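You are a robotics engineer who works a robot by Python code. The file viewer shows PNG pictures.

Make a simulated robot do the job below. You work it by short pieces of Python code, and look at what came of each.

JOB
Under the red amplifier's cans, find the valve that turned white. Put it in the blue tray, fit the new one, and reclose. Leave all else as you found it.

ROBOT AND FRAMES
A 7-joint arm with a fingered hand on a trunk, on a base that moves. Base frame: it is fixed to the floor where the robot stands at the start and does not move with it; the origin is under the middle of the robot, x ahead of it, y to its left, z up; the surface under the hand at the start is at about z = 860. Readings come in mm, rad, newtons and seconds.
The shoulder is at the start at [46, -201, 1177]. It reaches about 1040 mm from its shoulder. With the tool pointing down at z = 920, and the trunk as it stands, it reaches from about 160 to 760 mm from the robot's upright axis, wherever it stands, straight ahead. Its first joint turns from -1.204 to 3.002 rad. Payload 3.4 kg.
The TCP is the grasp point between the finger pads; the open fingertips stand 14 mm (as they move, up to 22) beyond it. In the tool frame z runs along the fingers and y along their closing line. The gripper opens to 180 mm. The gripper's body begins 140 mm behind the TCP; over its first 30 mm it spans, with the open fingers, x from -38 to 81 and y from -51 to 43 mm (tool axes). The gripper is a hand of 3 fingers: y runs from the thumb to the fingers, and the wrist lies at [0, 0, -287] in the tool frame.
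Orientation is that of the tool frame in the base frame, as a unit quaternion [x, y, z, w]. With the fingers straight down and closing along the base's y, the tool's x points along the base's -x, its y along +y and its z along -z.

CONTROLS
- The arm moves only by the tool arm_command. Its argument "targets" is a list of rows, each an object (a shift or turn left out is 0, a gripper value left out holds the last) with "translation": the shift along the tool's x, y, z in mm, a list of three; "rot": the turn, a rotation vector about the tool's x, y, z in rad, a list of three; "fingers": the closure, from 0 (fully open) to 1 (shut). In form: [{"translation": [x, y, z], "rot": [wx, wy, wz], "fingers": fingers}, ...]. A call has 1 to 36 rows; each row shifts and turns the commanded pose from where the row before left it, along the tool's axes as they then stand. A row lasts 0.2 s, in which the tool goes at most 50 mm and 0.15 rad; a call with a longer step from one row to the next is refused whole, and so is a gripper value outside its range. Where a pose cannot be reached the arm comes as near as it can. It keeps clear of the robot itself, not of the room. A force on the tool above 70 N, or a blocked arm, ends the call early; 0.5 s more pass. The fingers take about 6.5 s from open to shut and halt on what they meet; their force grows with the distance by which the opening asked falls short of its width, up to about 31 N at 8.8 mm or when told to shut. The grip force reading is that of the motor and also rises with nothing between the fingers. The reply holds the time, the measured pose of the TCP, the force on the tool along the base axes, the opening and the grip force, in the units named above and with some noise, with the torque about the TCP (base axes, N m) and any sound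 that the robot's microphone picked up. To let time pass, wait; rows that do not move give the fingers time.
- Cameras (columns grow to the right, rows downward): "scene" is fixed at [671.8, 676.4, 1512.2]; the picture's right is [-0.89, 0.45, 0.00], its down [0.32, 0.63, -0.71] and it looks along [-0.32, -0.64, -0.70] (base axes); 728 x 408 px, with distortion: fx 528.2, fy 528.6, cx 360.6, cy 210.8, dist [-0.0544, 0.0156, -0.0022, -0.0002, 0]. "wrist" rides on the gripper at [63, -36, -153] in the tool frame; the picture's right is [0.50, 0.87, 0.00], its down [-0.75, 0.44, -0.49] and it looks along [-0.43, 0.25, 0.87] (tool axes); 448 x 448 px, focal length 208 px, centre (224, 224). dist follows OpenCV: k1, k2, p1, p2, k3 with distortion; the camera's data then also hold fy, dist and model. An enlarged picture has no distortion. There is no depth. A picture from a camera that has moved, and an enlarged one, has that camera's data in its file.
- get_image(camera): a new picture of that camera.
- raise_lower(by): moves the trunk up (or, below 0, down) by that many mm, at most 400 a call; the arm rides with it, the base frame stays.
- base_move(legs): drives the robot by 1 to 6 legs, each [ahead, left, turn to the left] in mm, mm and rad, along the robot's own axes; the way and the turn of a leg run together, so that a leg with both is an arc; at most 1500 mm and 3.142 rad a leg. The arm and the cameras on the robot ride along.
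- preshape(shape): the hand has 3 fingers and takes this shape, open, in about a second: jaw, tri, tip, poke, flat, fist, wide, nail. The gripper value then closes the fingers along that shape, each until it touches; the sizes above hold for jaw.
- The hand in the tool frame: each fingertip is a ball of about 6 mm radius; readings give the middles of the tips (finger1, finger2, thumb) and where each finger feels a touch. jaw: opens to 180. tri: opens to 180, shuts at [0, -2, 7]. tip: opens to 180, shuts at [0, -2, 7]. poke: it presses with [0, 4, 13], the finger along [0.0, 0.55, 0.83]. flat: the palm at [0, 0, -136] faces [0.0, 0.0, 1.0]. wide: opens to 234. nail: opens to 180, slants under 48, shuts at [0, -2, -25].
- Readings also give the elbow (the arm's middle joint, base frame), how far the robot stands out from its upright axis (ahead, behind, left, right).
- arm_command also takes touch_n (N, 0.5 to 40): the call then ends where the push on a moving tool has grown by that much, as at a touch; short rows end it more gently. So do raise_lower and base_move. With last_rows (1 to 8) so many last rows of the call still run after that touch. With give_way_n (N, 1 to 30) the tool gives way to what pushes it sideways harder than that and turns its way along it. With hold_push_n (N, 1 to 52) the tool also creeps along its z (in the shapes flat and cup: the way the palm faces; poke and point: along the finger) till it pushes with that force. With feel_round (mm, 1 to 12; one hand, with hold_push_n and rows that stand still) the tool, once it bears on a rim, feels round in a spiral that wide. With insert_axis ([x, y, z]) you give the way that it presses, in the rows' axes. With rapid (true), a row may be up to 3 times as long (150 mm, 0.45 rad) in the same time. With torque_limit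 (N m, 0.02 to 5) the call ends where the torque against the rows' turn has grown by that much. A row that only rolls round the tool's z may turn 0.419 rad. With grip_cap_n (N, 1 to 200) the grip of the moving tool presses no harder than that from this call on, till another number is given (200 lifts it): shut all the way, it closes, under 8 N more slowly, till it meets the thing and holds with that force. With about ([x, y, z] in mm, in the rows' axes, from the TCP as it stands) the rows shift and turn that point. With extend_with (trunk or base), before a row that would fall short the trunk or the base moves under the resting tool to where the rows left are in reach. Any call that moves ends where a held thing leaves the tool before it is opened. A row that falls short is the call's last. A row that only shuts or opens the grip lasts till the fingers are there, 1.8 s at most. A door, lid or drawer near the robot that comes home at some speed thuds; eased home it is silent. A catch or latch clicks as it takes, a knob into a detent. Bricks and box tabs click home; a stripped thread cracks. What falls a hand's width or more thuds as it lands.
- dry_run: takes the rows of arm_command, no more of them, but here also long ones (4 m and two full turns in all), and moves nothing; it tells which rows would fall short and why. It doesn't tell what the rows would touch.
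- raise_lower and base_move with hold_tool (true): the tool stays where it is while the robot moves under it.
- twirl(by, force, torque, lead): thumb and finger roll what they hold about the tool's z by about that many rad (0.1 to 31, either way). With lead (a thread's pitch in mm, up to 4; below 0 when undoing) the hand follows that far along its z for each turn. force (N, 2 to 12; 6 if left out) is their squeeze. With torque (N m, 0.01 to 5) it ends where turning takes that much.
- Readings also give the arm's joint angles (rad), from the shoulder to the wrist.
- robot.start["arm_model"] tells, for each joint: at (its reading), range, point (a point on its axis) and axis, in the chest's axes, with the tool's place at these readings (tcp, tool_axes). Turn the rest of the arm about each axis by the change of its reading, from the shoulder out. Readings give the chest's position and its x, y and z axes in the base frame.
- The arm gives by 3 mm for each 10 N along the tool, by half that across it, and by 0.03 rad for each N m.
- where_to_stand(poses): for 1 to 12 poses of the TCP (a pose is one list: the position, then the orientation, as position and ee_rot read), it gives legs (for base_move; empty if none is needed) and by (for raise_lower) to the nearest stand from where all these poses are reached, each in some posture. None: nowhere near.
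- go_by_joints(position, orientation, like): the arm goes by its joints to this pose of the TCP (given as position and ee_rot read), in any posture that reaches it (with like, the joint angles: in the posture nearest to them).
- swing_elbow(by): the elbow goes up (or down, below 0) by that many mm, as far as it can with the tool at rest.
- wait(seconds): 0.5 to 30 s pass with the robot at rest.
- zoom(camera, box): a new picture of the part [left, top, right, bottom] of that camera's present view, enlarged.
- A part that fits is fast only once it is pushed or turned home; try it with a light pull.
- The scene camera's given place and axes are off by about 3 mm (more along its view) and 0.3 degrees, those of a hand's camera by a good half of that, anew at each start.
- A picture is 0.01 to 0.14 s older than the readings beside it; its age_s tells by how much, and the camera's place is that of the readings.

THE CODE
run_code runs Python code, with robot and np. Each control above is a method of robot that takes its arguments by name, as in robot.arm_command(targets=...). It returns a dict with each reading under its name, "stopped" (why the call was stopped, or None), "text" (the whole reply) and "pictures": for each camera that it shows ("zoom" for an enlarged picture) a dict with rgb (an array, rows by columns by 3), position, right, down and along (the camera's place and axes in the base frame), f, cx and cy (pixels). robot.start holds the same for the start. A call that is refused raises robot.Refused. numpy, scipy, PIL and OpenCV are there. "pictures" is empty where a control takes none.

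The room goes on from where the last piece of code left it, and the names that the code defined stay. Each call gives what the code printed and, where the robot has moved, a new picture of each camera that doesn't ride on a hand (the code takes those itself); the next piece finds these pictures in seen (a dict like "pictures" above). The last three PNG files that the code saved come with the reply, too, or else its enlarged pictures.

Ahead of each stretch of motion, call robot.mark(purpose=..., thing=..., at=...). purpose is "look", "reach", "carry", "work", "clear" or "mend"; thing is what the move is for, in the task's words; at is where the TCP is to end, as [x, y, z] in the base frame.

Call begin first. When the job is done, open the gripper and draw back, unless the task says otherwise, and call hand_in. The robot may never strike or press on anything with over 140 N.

Request:
begin()

```text
The code runs in /workdir/runs/start0.
time_s: 0.0
position: [523.9, -45.5, 1031.0]
ee_rot: [0.0, 1.0, -0.001, 0.0]
contact_force: [0.2, 0.2, -0.7]
torque: [-0.01, -0.05, 0.01]
finger_gap: 180.1
grip_force: 0.1
shape: jaw
fingertips: [[83.3, 48.6, 7.8], [-82.9, 48.0, 7.6], [0.2, -95.3, 7.4]]
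joint angles: [1.597, 0.468, -1.094, 1.639, -1.616, 2.019, 2.716]
elbow: [400.0, -348.0, 1169.9]
trunk travel left (down, up): [-284.0, 258.0]
robot x, y, heading: [-3.0, -1.6, -0.003]
stands out: [636.0, 256.0, 239.0, 435.0]
chest position: [45.5, -3.0, 1179.9]
chest axes: [[0.9947, 0.0003, -0.1028], [0.0, 1.0, 0.0032], [0.1028, -0.0031, 0.9947]]
at 0 s; pictures: scene
```

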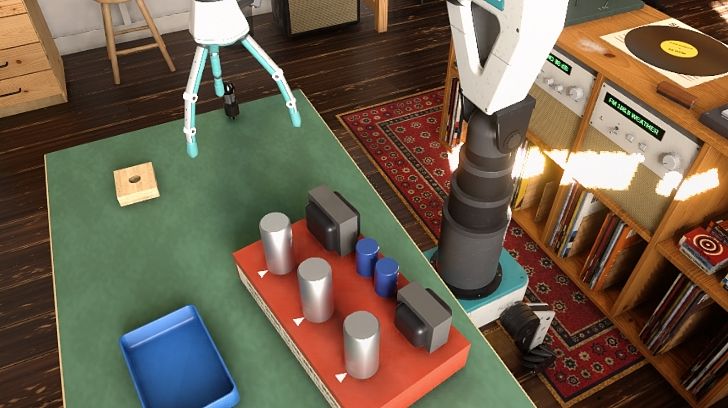

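```python
import numpy as np, cv2
from PIL import Image
print(robot.start.keys())
print(robot.start['arm_model'])
def save(p,n,s=1):
    im=Image.fromarray(p['rgb'] if isinstance(p,dict) else p)
    if s!=1: im=im.resize((int(im.width*s),int(im.height*s)),Image.LANCZOS)
    im.save(n)
r=robot.get_image(camera='scene'); S0=r['pictures']['scene']; save(S0,'s0.png',2)
print({k:v for k,v in S0.items() if k!='rgb'})
r=robot.get_image(camera='wrist'); W0=r['pictures']['wrist']; save(W0,'w0.png',2)
print({k:v for k,v in W0.items() if k!='rgb'})
r=robot.zoom(camera='scene',box=[220,170,480,408]); Z0=r['pictures']['zoom']; save(Z0,'z0.png')
print({k:v for k,v in Z0.items() if k!='rgb'},Z0['rgb'].shape)
```

```text
dict_keys(['stopped', 'text', 'time_s', 'position', 'ee_rot', 'contact_force', 'torque', 'finger_gap', 'grip_force', 'shape', 'fingertips', 'joint angles', 'elbow', 'trunk travel left (down, up)', 'robot x, y, heading', 'stands out', 'chest position', 'chest axes', 'pictures', 'arm_model'])
{'at': [1.59715, 0.46792, -1.09432, 1.63886, -1.61565, 2.01882, 2.71503], 'range': [[-1.15192, 2.96706], [-0.40143, 2.56563], [-2.56563, 2.56563], [0.03491, 2.51327], [-2.86234, 2.86234], [-2.00713, 2.00713], [-3.00197, 3.00197]], 'point': [[1.1, -122.3, -2.7], [1.1, -197.3, -2.4], [104.0, -249.3, 2.1], [356.4, -345.3, 27.9], [422.1, -264.5, 83.5], [439.3, -38.1, 189.4], [445.9, -38.5, 134.8]], 'axis': [[-0.0003, -1.0, 0.0031], [0.0426, -0.0032, -0.9991], [0.8916, -0.4511, 0.0394], [-0.2446, -0.4065, 0.8803], [0.3195, 0.8234, 0.469], [-0.9036, 0.4139, -0.111], [0.1189, -0.0067, -0.9929]], 'slides': [False, False, False, False, False, False, False], 'tcp': [473.5, -40.0, -95.7], 'tool_axes': [[-0.9929, 0.0002, -0.1189], [0.001, 1.0, -0.0066], [0.1189, -0.0067, -0.9929]]}
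{'position': array([ 671.8,  676.4, 1512.2]), 'right': array([-0.8919,  0.4523,  0.    ]), 'down': array([ 0.3176,  0.6262, -0.712 ]), 'along': array([-0.322 , -0.635 , -0.7022]), 'f': 528.2, 'cx': 360.6, 'cy': 210.8, 'fy': 528.6, 'dist': array([-0.0544,  0.0156, -0.0022, -0.0002,  0.    ]), 'model': 'radial', 'age_s': 0.074}
{'position': array([ 460.5,  -83. , 1182.1]), 'right': array([-5.004e-01,  8.657e-01, -5.000e-04]), 'down': array([0.7528, 0.4354, 0.4936]), 'along': array([ 0.4275,  0.2466, -0.8697]), 'f': 207.5, 'cx': 224.0, 'cy': 224.0, 'age_s': 0.047}
{'position': array([ 671.8,  676.4, 1512.2]), 'right': array([-0.8919,  0.4523,  0.    ]), 'down': array([ 0.3176,  0.6262, -0.712 ]), 'along': array([-0.322 , -0.635 , -0.7022]), 'f': 897.3, 'cx': 382.2, 'cy': 69.3, 'age_s': 0.074} (409, 728, 3)
at 0 s; pictures: s0.png, w0.png, z0.png
```

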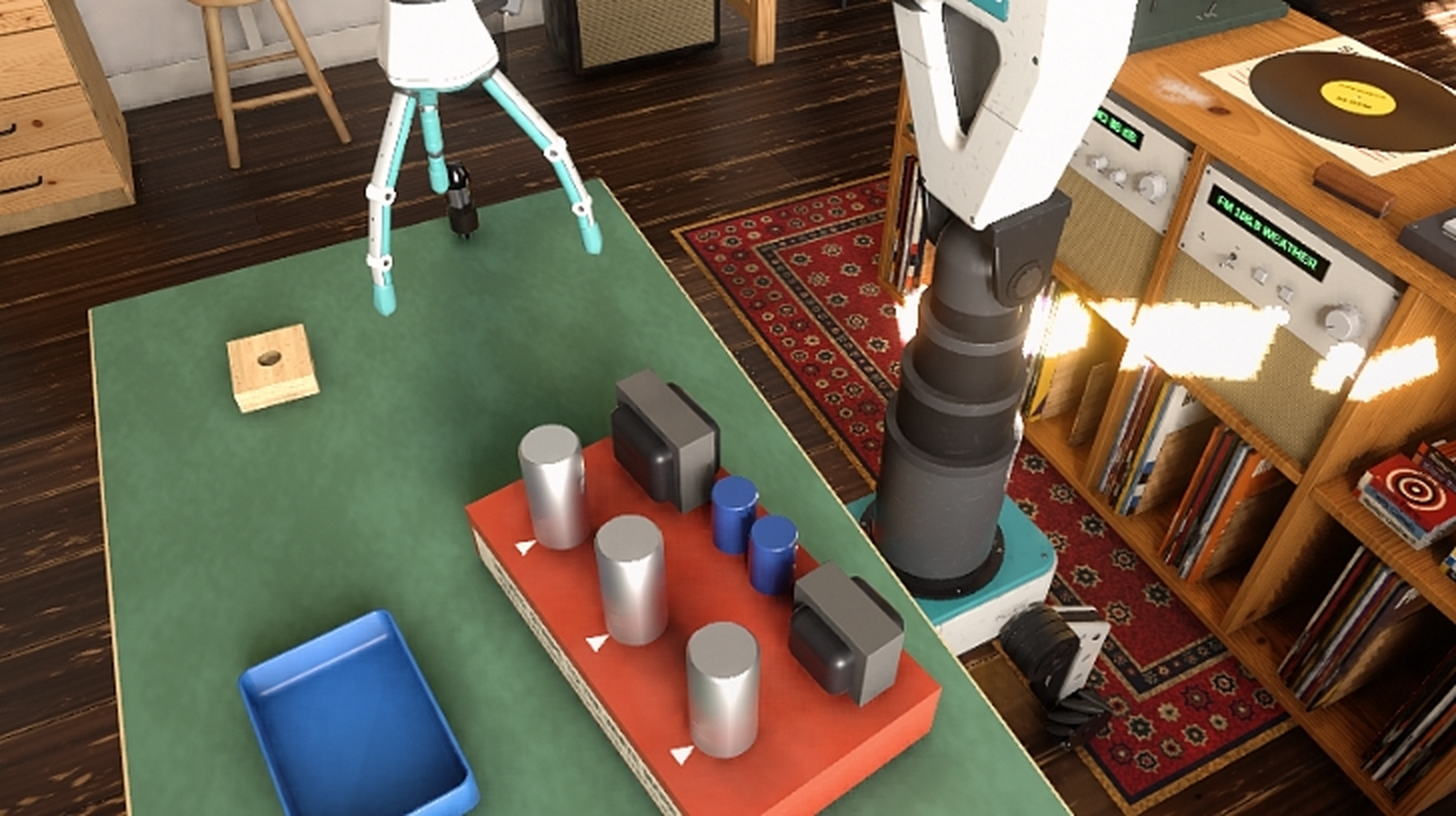

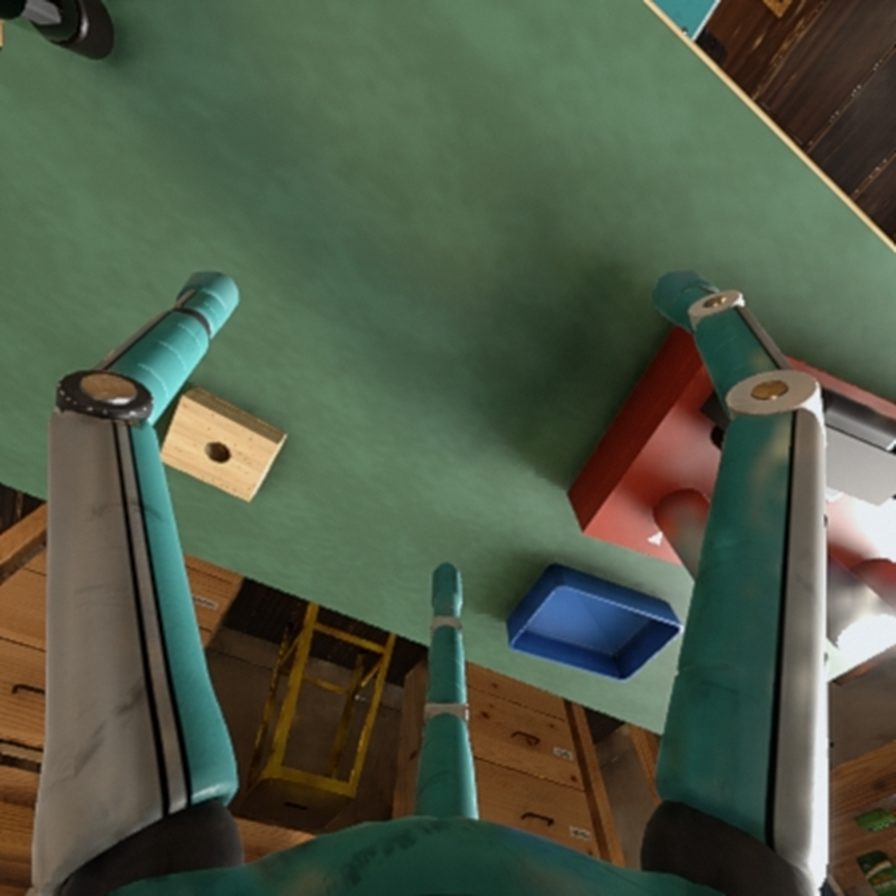

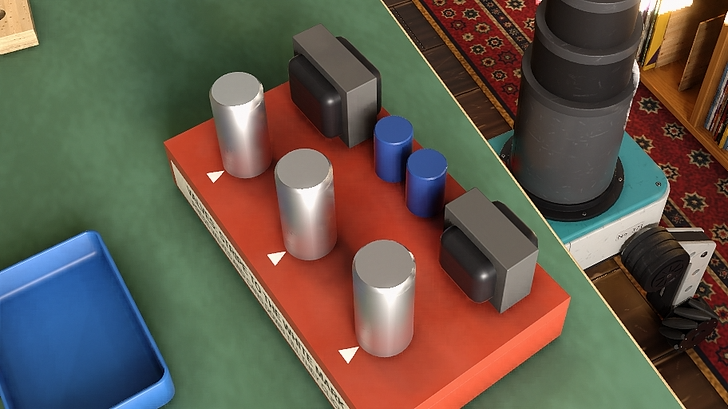

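```python
def zoom(cam,box,n=None,s=1):
    r=robot.zoom(camera=cam,box=box); Z=r['pictures']['zoom']
    if n: save(Z,n,s)
    return Z
Za=zoom('scene',[225,250,350,408],'za.png',2)
Zb=zoom('scene',[190,70,280,130],'zb.png',2)
Zc=zoom('scene',[95,150,185,215],'zc.png',2)
for Z in (Za,Zb,Zc): print({k:v for k,v in Z.items() if k in('f','cx','cy')})
```

```text
{'f': 1344.6, 'cx': 552.1, 'cy': -99.9}
{'f': 3548.0, 'cx': 1212.4, 'cy': 951.2}
{'f': 3278.2, 'cx': 1746.7, 'cy': 380.2}
at 0 s; pictures: za.png, zb.png, zc.png
```

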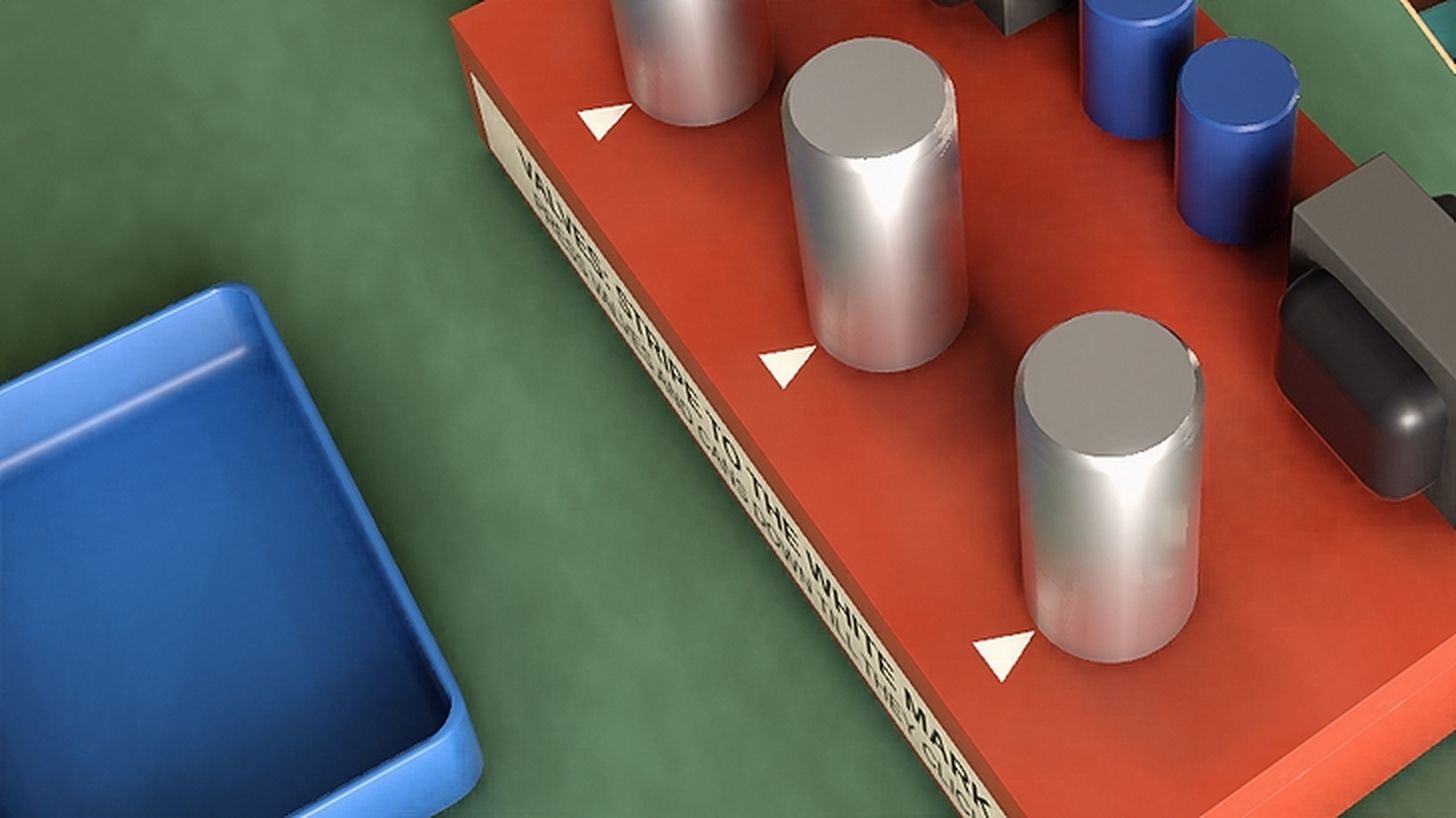

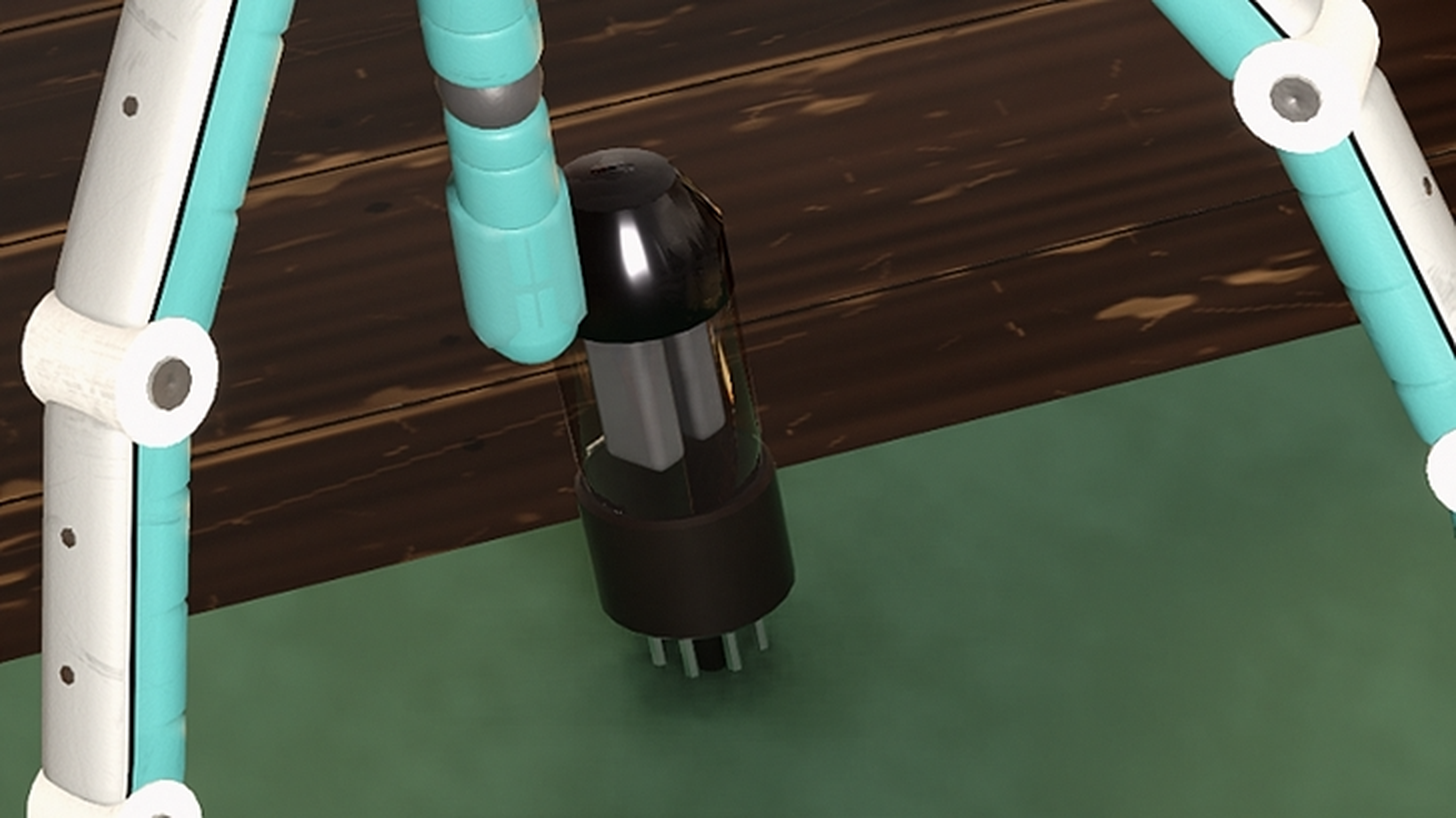

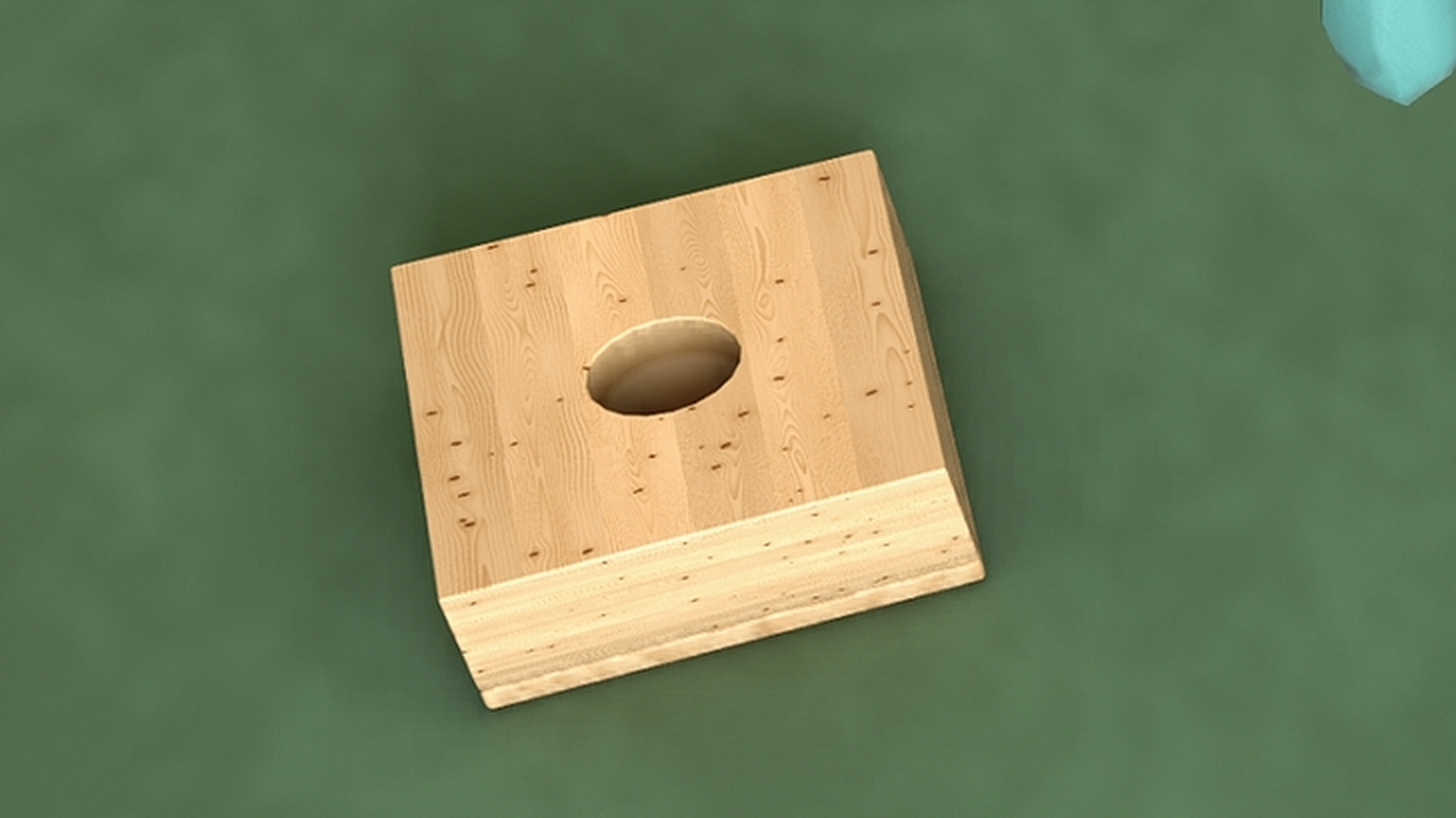

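```python
def ray(P,u,v):
    if 'dist' in P and P.get('dist') is not None:
        K=np.array([[P['f'],0,P['cx']],[0,P.get('fy',P['f']),P['cy']],[0,0,1]])
        x,y=cv2.undistortPoints(np.array([[[u,v]]],float),K,np.array(P['dist']))[0,0]
    else:
        x=(u-P['cx'])/P['f']; y=(v-P['cy'])/P['f']
    d=np.array(P['along'])+x*np.array(P['right'])+y*np.array(P['down'])
    return np.array(P['position']),d/np.linalg.norm(d)
def hit(P,u,v,z):
    o,d=ray(P,u,v); return o+d*(z-o[2])/d[2]
def proj(P,X):
    X=np.atleast_2d(X)-P['position']
    x=X@P['right']/(X@P['along']); y=X@P['down']/(X@P['along'])
    if P.get('dist') is not None:
        k1,k2,p1,p2,k3=P['dist']; r2=x*x+y*y; c=1+k1*r2+k2*r2*r2
        x,y=x*c+2*p1*x*y+p2*(r2+2*x*x), y*c+p1*(r2+2*y*y)+2*p2*x*y
    return np.stack([P['f']*x+P['cx'],P.get('fy',P['f'])*y+P['cy']],-1)
def tri(*obs):
    A=np.zeros((3,3));b=np.zeros(3);R=[]
    for P,u,v in obs:
        o,d=ray(P,u,v);M=np.eye(3)-np.outer(d,d);A+=M;b+=M@o;R.append((o,M))
    X=np.linalg.solve(A,b); return X,[round(float(np.linalg.norm(M@(X-o))),2) for o,M in R]
np.set_printoptions(precision=2,suppress=True)
Zl=zoom('scene',[235,265,345,408])
im=Zl['rgb']
Wv=zoom('wrist',[0,0,75,75],'wv.png',2)
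Wb=zoom('wrist',[70,180,160,270],'wb.png',2)
print('block',[hit(Zc,u/2,v/2,860) for u,v in[(490,709),(985,577)]])
print('valve',hit(Zb,710/2,655/2,860))
print(tri((Zc,664/2,366/2),(W0,218/2,452/2)))
print(tri((Z0,164,141),(W0,584/2,531/2)))
print(tri((Za,633/2,103/2),(W0,660/2,532/2)))
src=np.float32([[470,72],[1008,818],[950,818],[488,150]])/2
print({k:v for k,v in Wv.items() if k in('f','cx','cy')},{k:v for k,v in Wb.items() if k in('f','cx','cy')})
```

```text
block [array([ 750.52, -116.69,  860.  ]), array([ 681.69, -112.76,  860.  ])]
valve [ 488.36 -289.27  860.  ]
(array([ 714.38, -164.58,  873.48]), [0.24, 0.24])
(array([606.75, 130.71, 914.63]), [2.55, 2.55])
(array([572.68, 185.69, 915.79]), [0.05, 0.05])
{'f': 1239.3, 'cx': 1338.0, 'cy': 1338.0} {'f': 1032.7, 'cx': 766.6, 'cy': 219.0}
at 0 s; pictures: wv.png, wb.png
```

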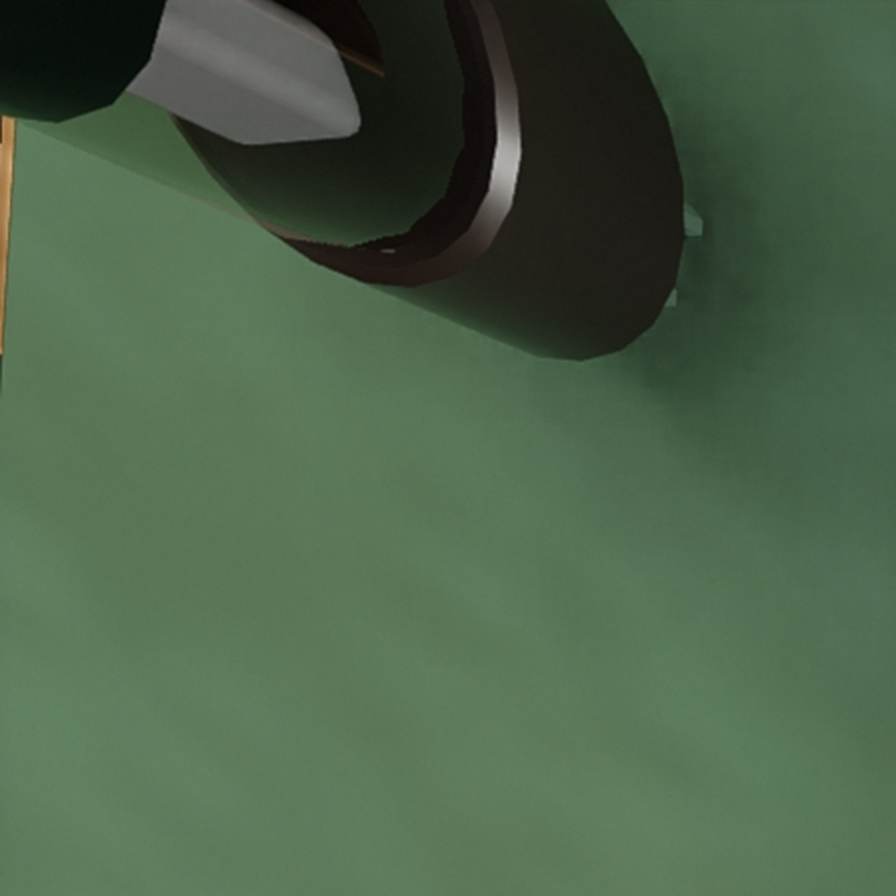

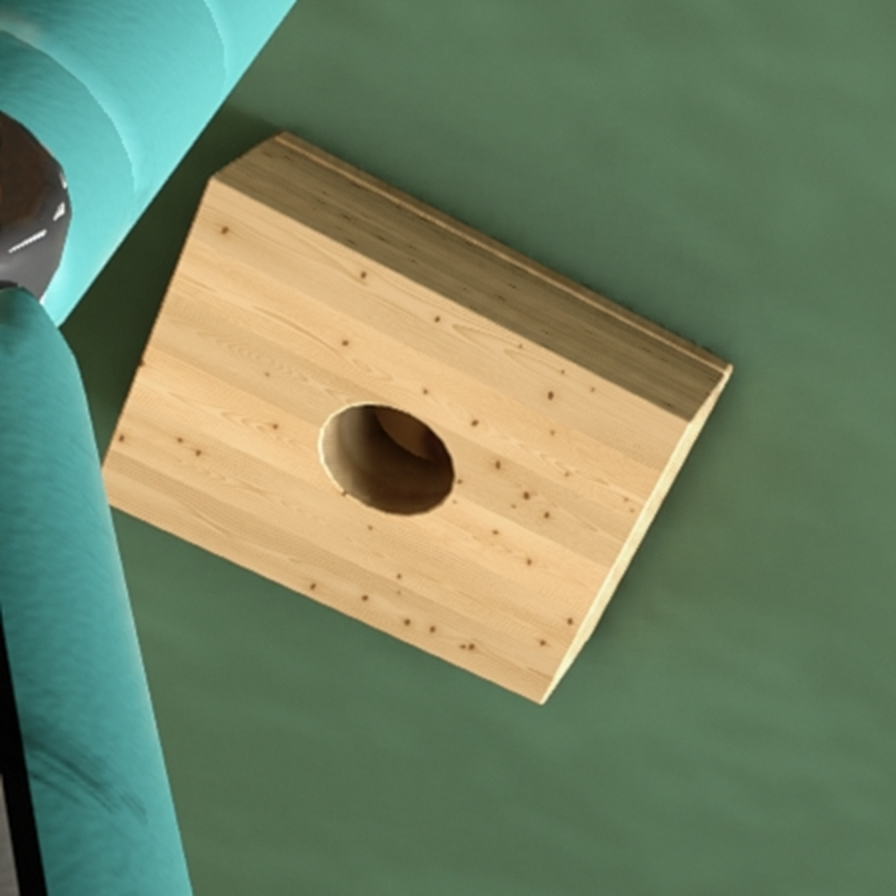

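```python
for a,b in [((985,577),(732,367)),((944,468),(687,424)),((440,600),(541,703)),((873,150),(210,178))]:
    print(tri((Zc,a[0]/2,a[1]/2),(Wb,b[0]/2,b[1]/2)))
Wa=zoom('wrist',[270,200,370,300],'wa.png',2)
Wt=zoom('wrist',[245,260,345,360],'wt.png',2)
Zt=zoom('scene',[110,295,250,408],'zt.png',2)
```

```text
(array([ 681.84, -121.69,  852.66]), [0.05, 0.05])
(array([ 681.96, -122.18,  873.94]), [0.04, 0.04])
(array([ 751.82, -126.07,  874.36]), [0.42, 0.42])
(array([ 677.02, -203.2 ,  872.69]), [0.45, 0.45])
at 0 s; pictures: wa.png, wt.png, zt.png
```

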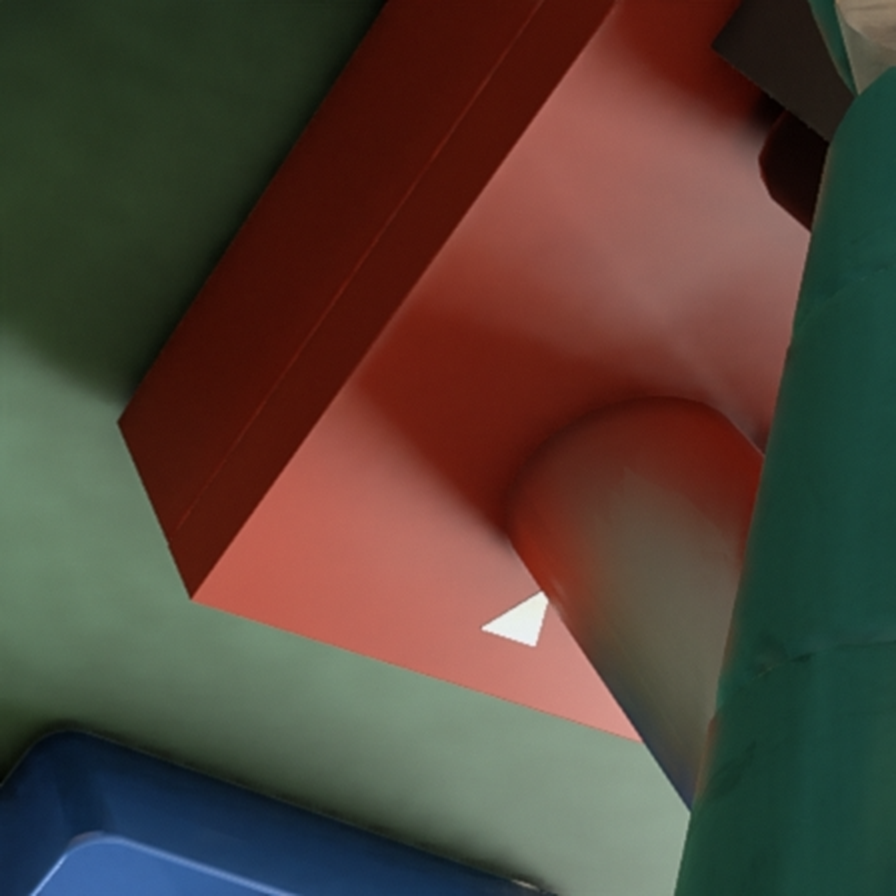

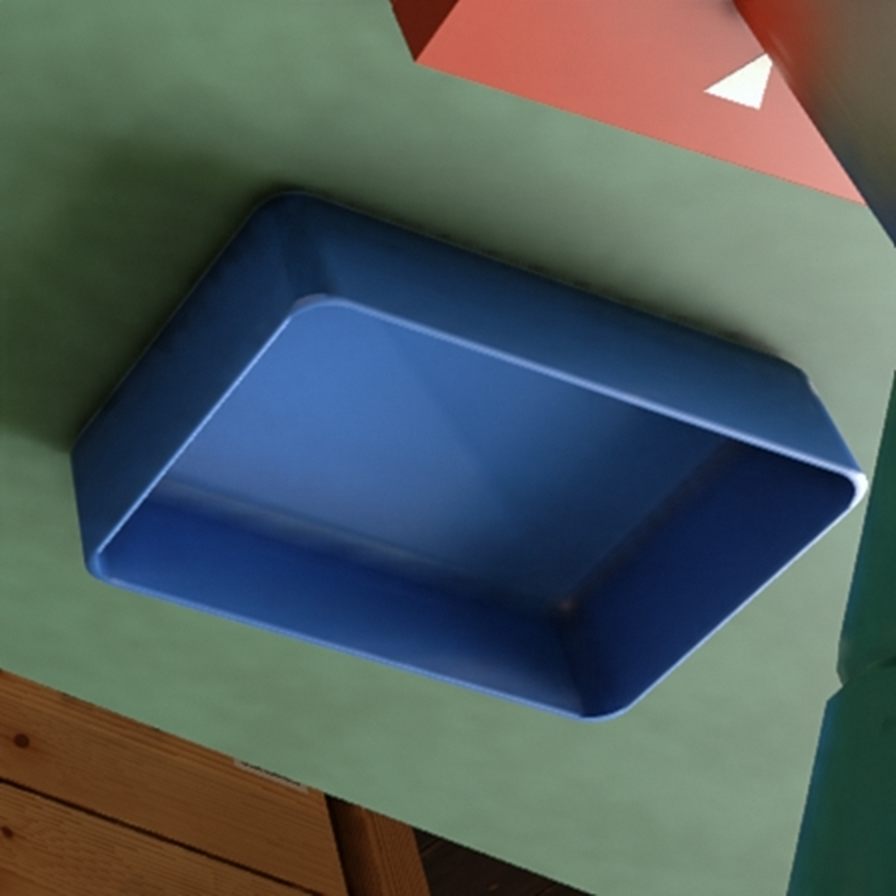

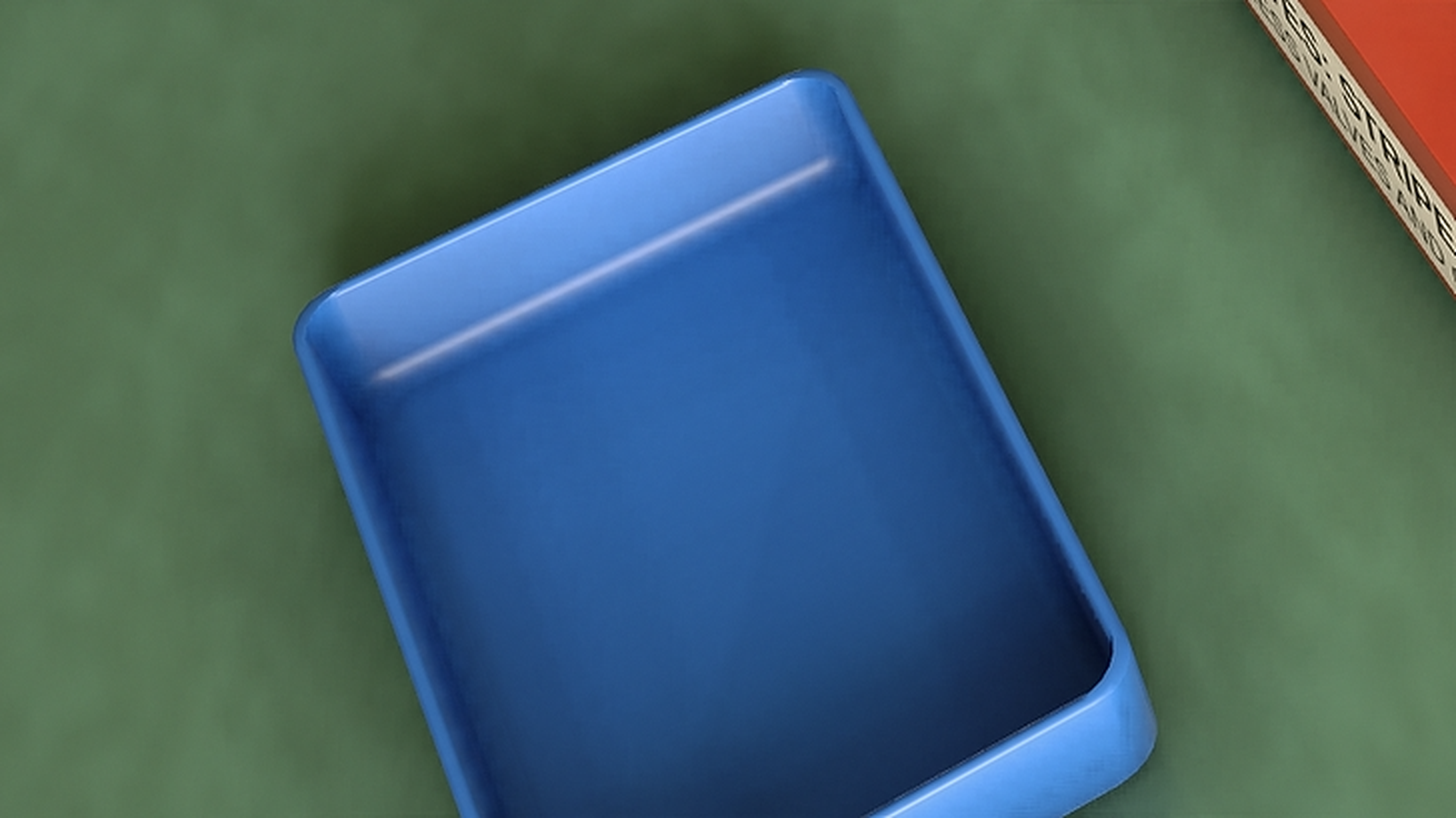

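```python
for a,b in [((449,19),(192,600)),((578,112),(481,629)),((599,141),(535,647))]:
    print(tri((Za,a[0]/2,a[1]/2),(Wa,b[0]/2,b[1]/2)))
for a,b in [((826,74),(312,300)),((300,316),(92,572)),((1117,672),(864,485))]:
    print('tray',tri((Zt,a[0]/2,a[1]/2),(Wt,b[0]/2,b[1]/2)))
C1=zoom('scene',[240,205,310,285],'c1.png',2)
C2=zoom('scene',[280,250,350,332],'c2.png',2)
C3=zoom('scene',[325,303,395,388],'c3.png',2)
```

```text
(array([608.48, 131.81, 915.01]), [1.53, 1.53])
(array([586.27, 182.59, 916.04]), [1.59, 1.59])
(array([584.48, 194.86, 915.81]), [1.48, 1.48])
tray (array([687.24, 176.6 , 889.6 ]), [0.42, 0.42])
tray (array([790.88, 187.58, 890.49]), [0.69, 0.69])
tray (array([671.81, 328.64, 890.53]), [1.59, 1.59])
at 0 s; pictures: c1.png, c2.png, c3.png
```

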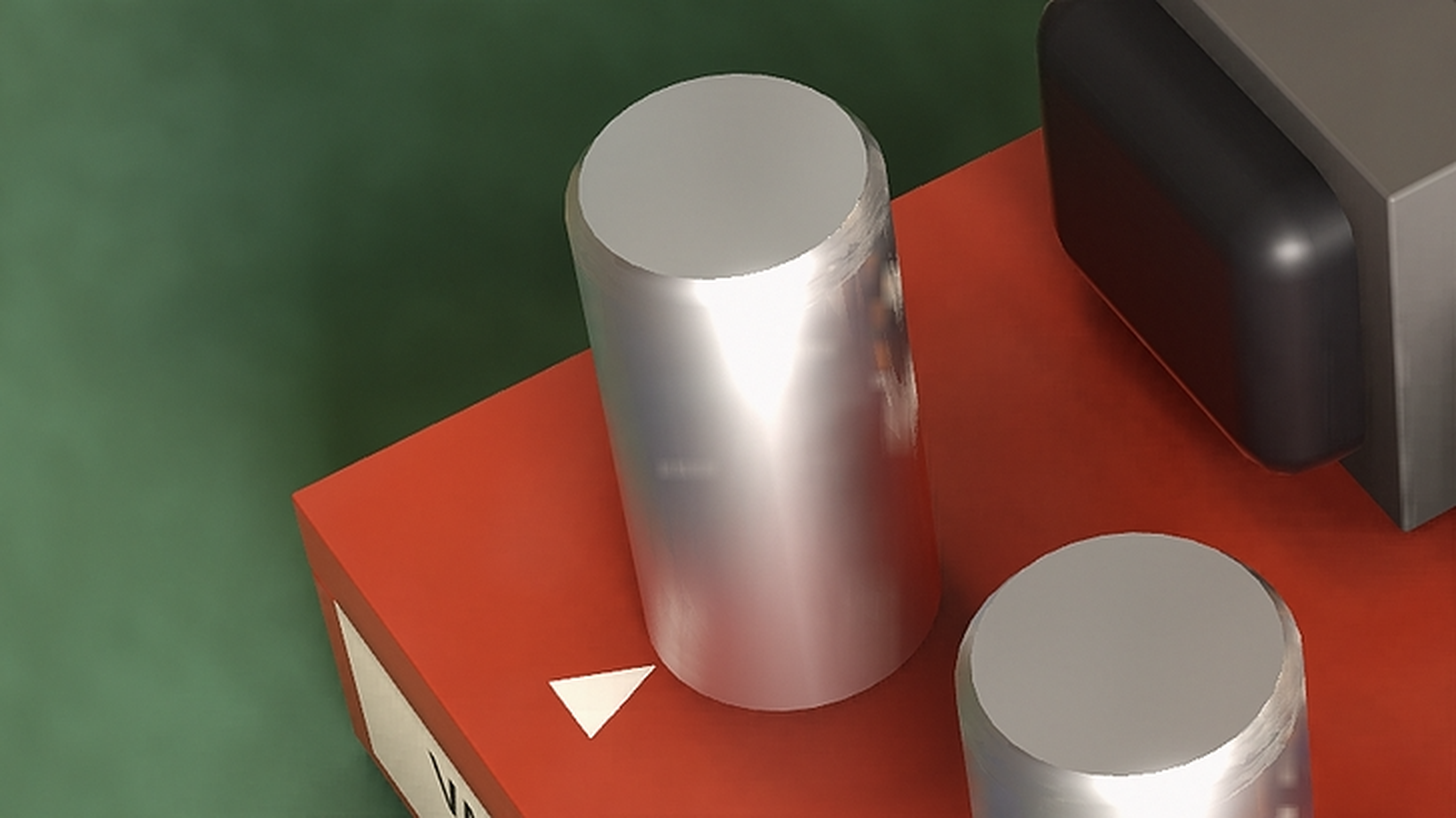

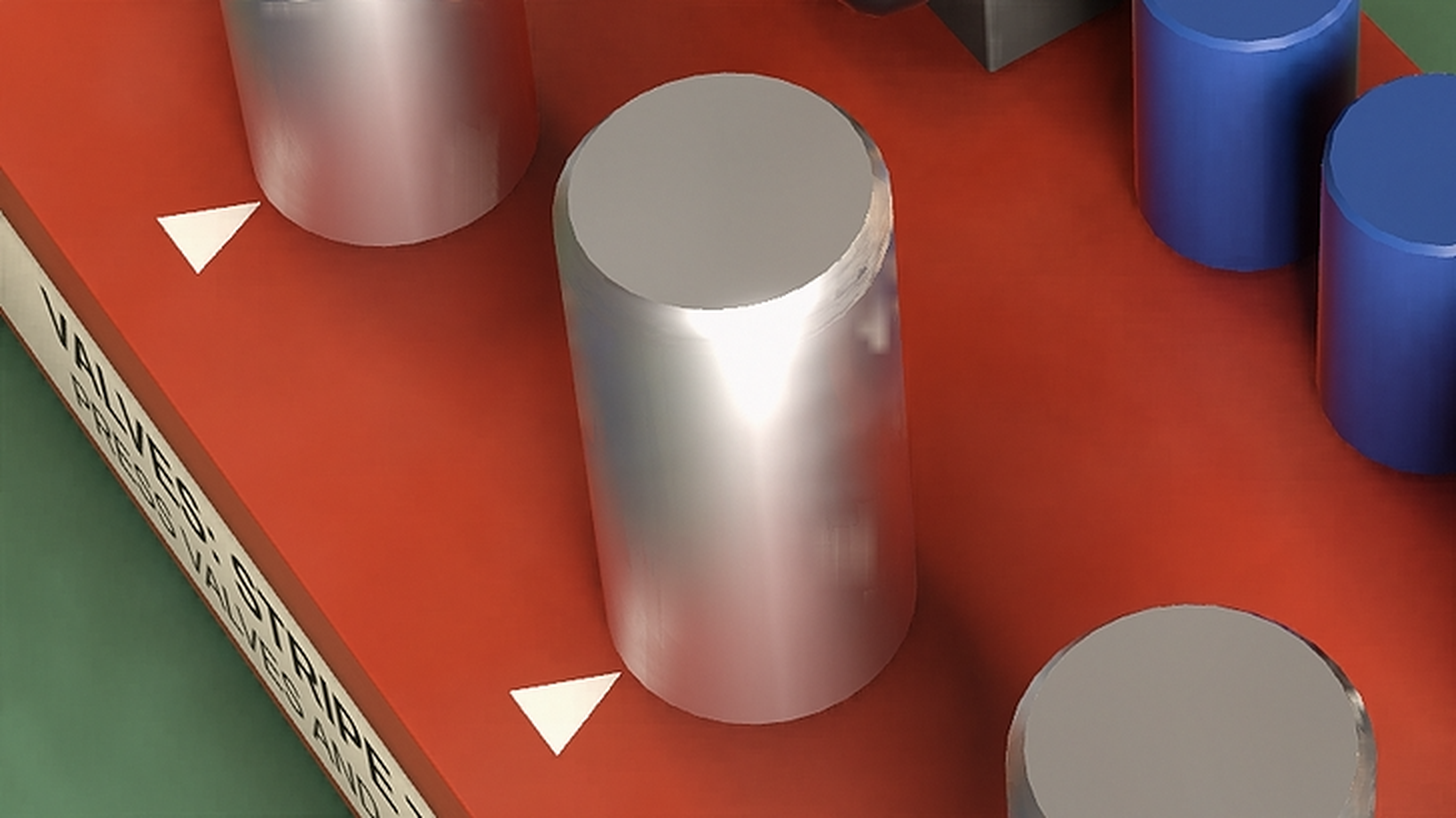

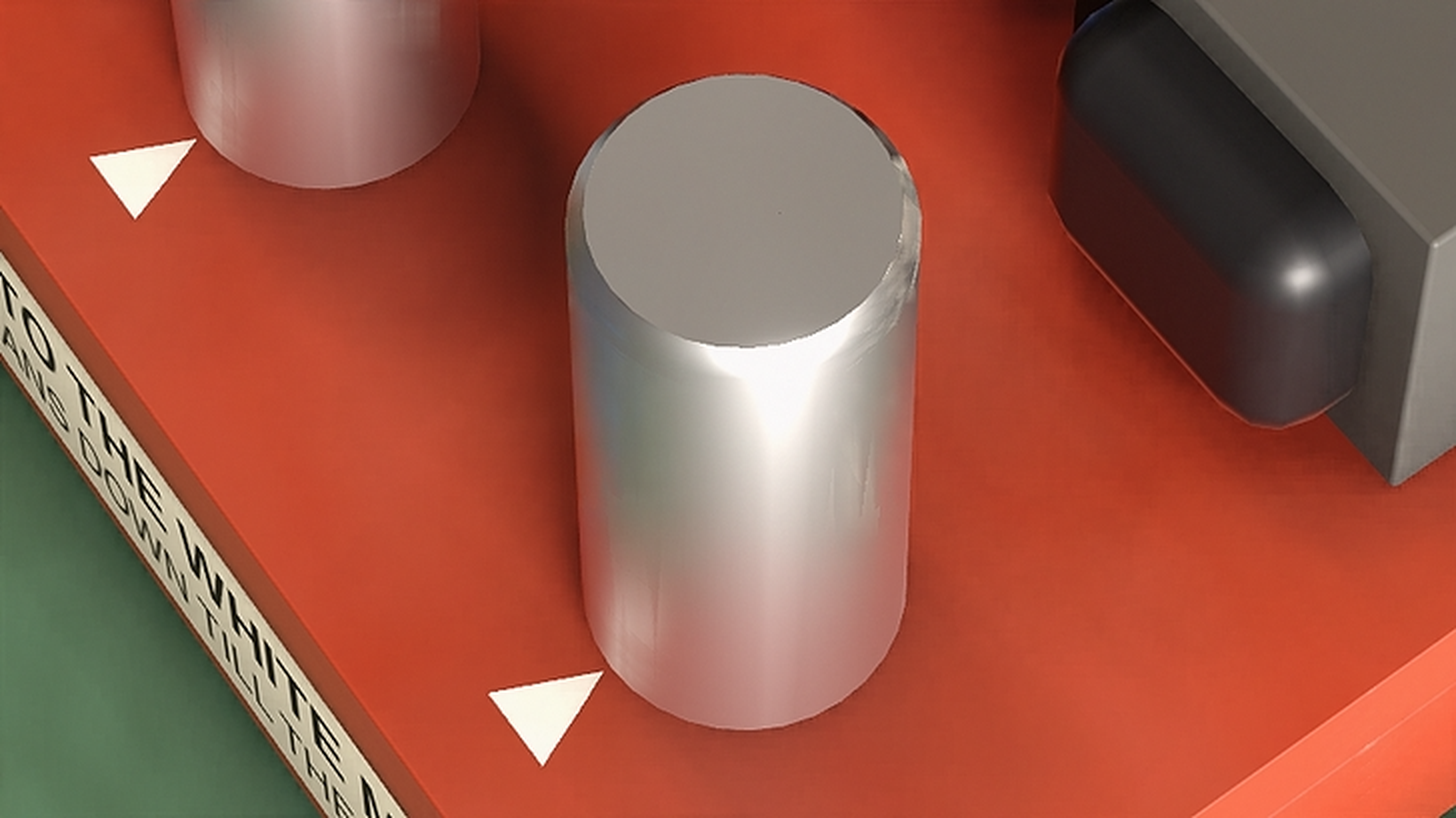

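```python
from scipy.optimize import least_squares
from scipy.spatial.transform import Rotation as Rot, Slerp
def circ(P,pts,z,s=2):
    X=np.array([hit(P,u/s,v/s,z)[:2] for u,v in pts])
    A=np.c_[2*X,np.ones(len(X))]; c=np.linalg.lstsq(A,(X**2).sum(1),rcond=None)[0]
    r=np.sqrt(c[2]+c[0]**2+c[1]**2); return np.array([c[0],c[1],r,np.std(np.linalg.norm(X-c[:2],axis=1))])
ZD=915.
bots=[[(652,642),(690,688),(780,711),(870,686),(920,645),(940,595)],[(612,635),(660,698),(755,724),(850,697),(900,650),(916,600)],[(584,615),(630,690),(747,730),(850,697),(890,655),(906,605)]]
tops=[[(579,188),(740,74),(868,163),(707,279),(620,112),(830,236)],[(568,197),(730,72),(872,185),(712,310),(610,113),(830,271)],[(584,210),(745,74),(903,210),(745,347),(630,115),(858,306)]]
cans=[]
for P,b,t in zip((C1,C2,C3),bots,tops):
    cb=circ(P,b,ZD)
    zs=np.arange(980,1030,.25); e=[np.linalg.norm(circ(P,t,z)[:2]-cb[:2]) for z in zs]; z=zs[np.argmin(e)]
    print(cb,z,circ(P,t,z)); cans.append(cb[:2])
for P,m in zip((C1,C2,C3),[[(657,665),(548,682),(591,739)],[(623,671),(509,691),(557,756)],[(604,671),(488,693),(542,767)]]):
    X=[hit(P,u/2,v/2,ZD) for u,v in m]; d=(X[1]+X[2])/2-X[0]; print(X,np.degrees(np.arctan2(d[1],d[0])))
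d=cans[2]-cans[0]; print(np.linalg.norm(d)/2,np.degrees(np.arctan2(d[1],d[0]))-90)
print('deck corners',[hit(Z0,*p,ZD) for p in[(164,141),(571,297)]])
print('transformer foot',hit(C1,1407/2,531/2,ZD),hit(C3,1396/2,487/2,ZD))
for z in (970,975,980,985): print(hit(C1,1392/2,198/2,z),hit(C3,1435/2,245/2,z))
print('table',[hit(S0,*p,853) for p in[(45,155),(300,90),(535,407),(65,407)]])
print('valve',hit(Zb,710/2,655/2,853))
vx=hit(Zb,710/2,655/2,853)
for z in (925,930,935,940,945): print(hit(Zb,620/2,180/2,z))
print(circ(Zb,[(603,610),(640,633),(690,638),(750,623),(795,575)],864))
```

```text
[551.21 181.73  21.13   0.11] 1001.75 [551.24 181.69  18.99   0.09]
[535.3  280.66  21.19   0.09] 1002.0 [535.62 280.6   19.09   0.14]
[519.52 379.27  21.59   0.13] 1001.75 [519.73 379.19  18.95   0.02]
[array([573.02, 185.1 , 915.  ]), array([587.84, 181.03, 915.  ]), array([585.8 , 193.49, 915.  ])] 8.915486582265585
[array([557.17, 283.84, 915.  ]), array([572.06, 279.85, 915.  ]), array([570.14, 292.25, 915.  ])] 9.00126678159838
[array([541.7 , 382.84, 915.  ]), array([556.36, 378.85, 915.  ]), array([554.52, 391.21, 915.  ])] 9.037347477229673
100.03429166135278 9.115301769671348
deck corners [array([609.07, 129.66, 915.  ]), array([381.57, 418.73, 915.  ])]
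transformer foot [467.32 210.8  915.  ] [436.2  406.59 915.  ]
[461.85 197.64 970.  ] [435.35 404.86 970.  ]
[463.78 202.06 975.  ] [437.53 407.36 975.  ]
[465.72 206.47 980.  ] [439.71 409.87 980.  ]
[467.65 210.89 985.  ] [441.89 412.37 985.  ]
table [array([ 868.22, -351.8 ,  853.  ]), array([ 314.63, -338.8 ,  853.  ]), array([331.55, 508.55, 853.  ]), array([881.86, 232.61, 853.  ])]
valve [ 486.39 -299.63  853.  ]
[ 480.74 -324.16  925.  ]
[ 482.37 -315.64  930.  ]
[ 484.   -307.12  935.  ]
[ 485.62 -298.6   940.  ]
[ 487.25 -290.08  945.  ]
[ 485.41 -304.     15.63    0.04]
at 0 s; pictures: none, as the robot has not moved
```

```python
R0=Rot.from_quat([0,1,0,0])
def Ry(yaw): return Rot.from_euler('z',yaw,degrees=True)*R0
def pose(p,yaw): return [float(x) for x in p]+[float(x) for x in Ry(yaw).as_quat()]
cans=[np.array([551.2,181.7]),np.array([535.4,280.6]),np.array([519.6,379.3])]
P=[pose([*c,z],40) for c in cans for z in (975,1090)]+[pose([731,257,910],40),pose([731,257,1050],40),pose([486,-300,905],50),pose([486,-300,1050],50)]
print(robot.where_to_stand(poses=P)['text'])
im=S0['rgb'].copy()
for dy,col in((0,(255,255,0)),(260,(0,255,255))):
    q=proj(S0,np.array([[256,-239+dy,0],[256,239+dy,0],[-256,239+dy,0],[-256,-239+dy,0]],float))
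    cv2.polylines(im,[q.astype(np.int32)],True,col,1)
save(im,'floor.png',2)
Zf=zoom('scene',[420,250,700,408],'zf.png',2)
Zh=zoom('scene',[170,70,315,165])
im=cv2.resize(Zh['rgb'],None,fx=2,fy=2)
st=robot.start; Rm=Rot.from_quat(st['ee_rot'])
for t in st['fingertips']:
    X=np.array(st['position'])+Rm.apply(t); q=proj(Zh,X)[0]*2
    rad=6*Zh['f']*2/((X-Zh['position'])@Zh['along'])
    cv2.circle(im,(int(q[0]),int(q[1])),int(rad),(255,0,0),1)
save(im,'tips.png')
```

```text
legs: [[0.0, 75.0, 0.0], [0.0, 0.0, 1.047]]
by: 0.0
at 0 s; pictures: scene, floor.png, zf.png, tips.png
```

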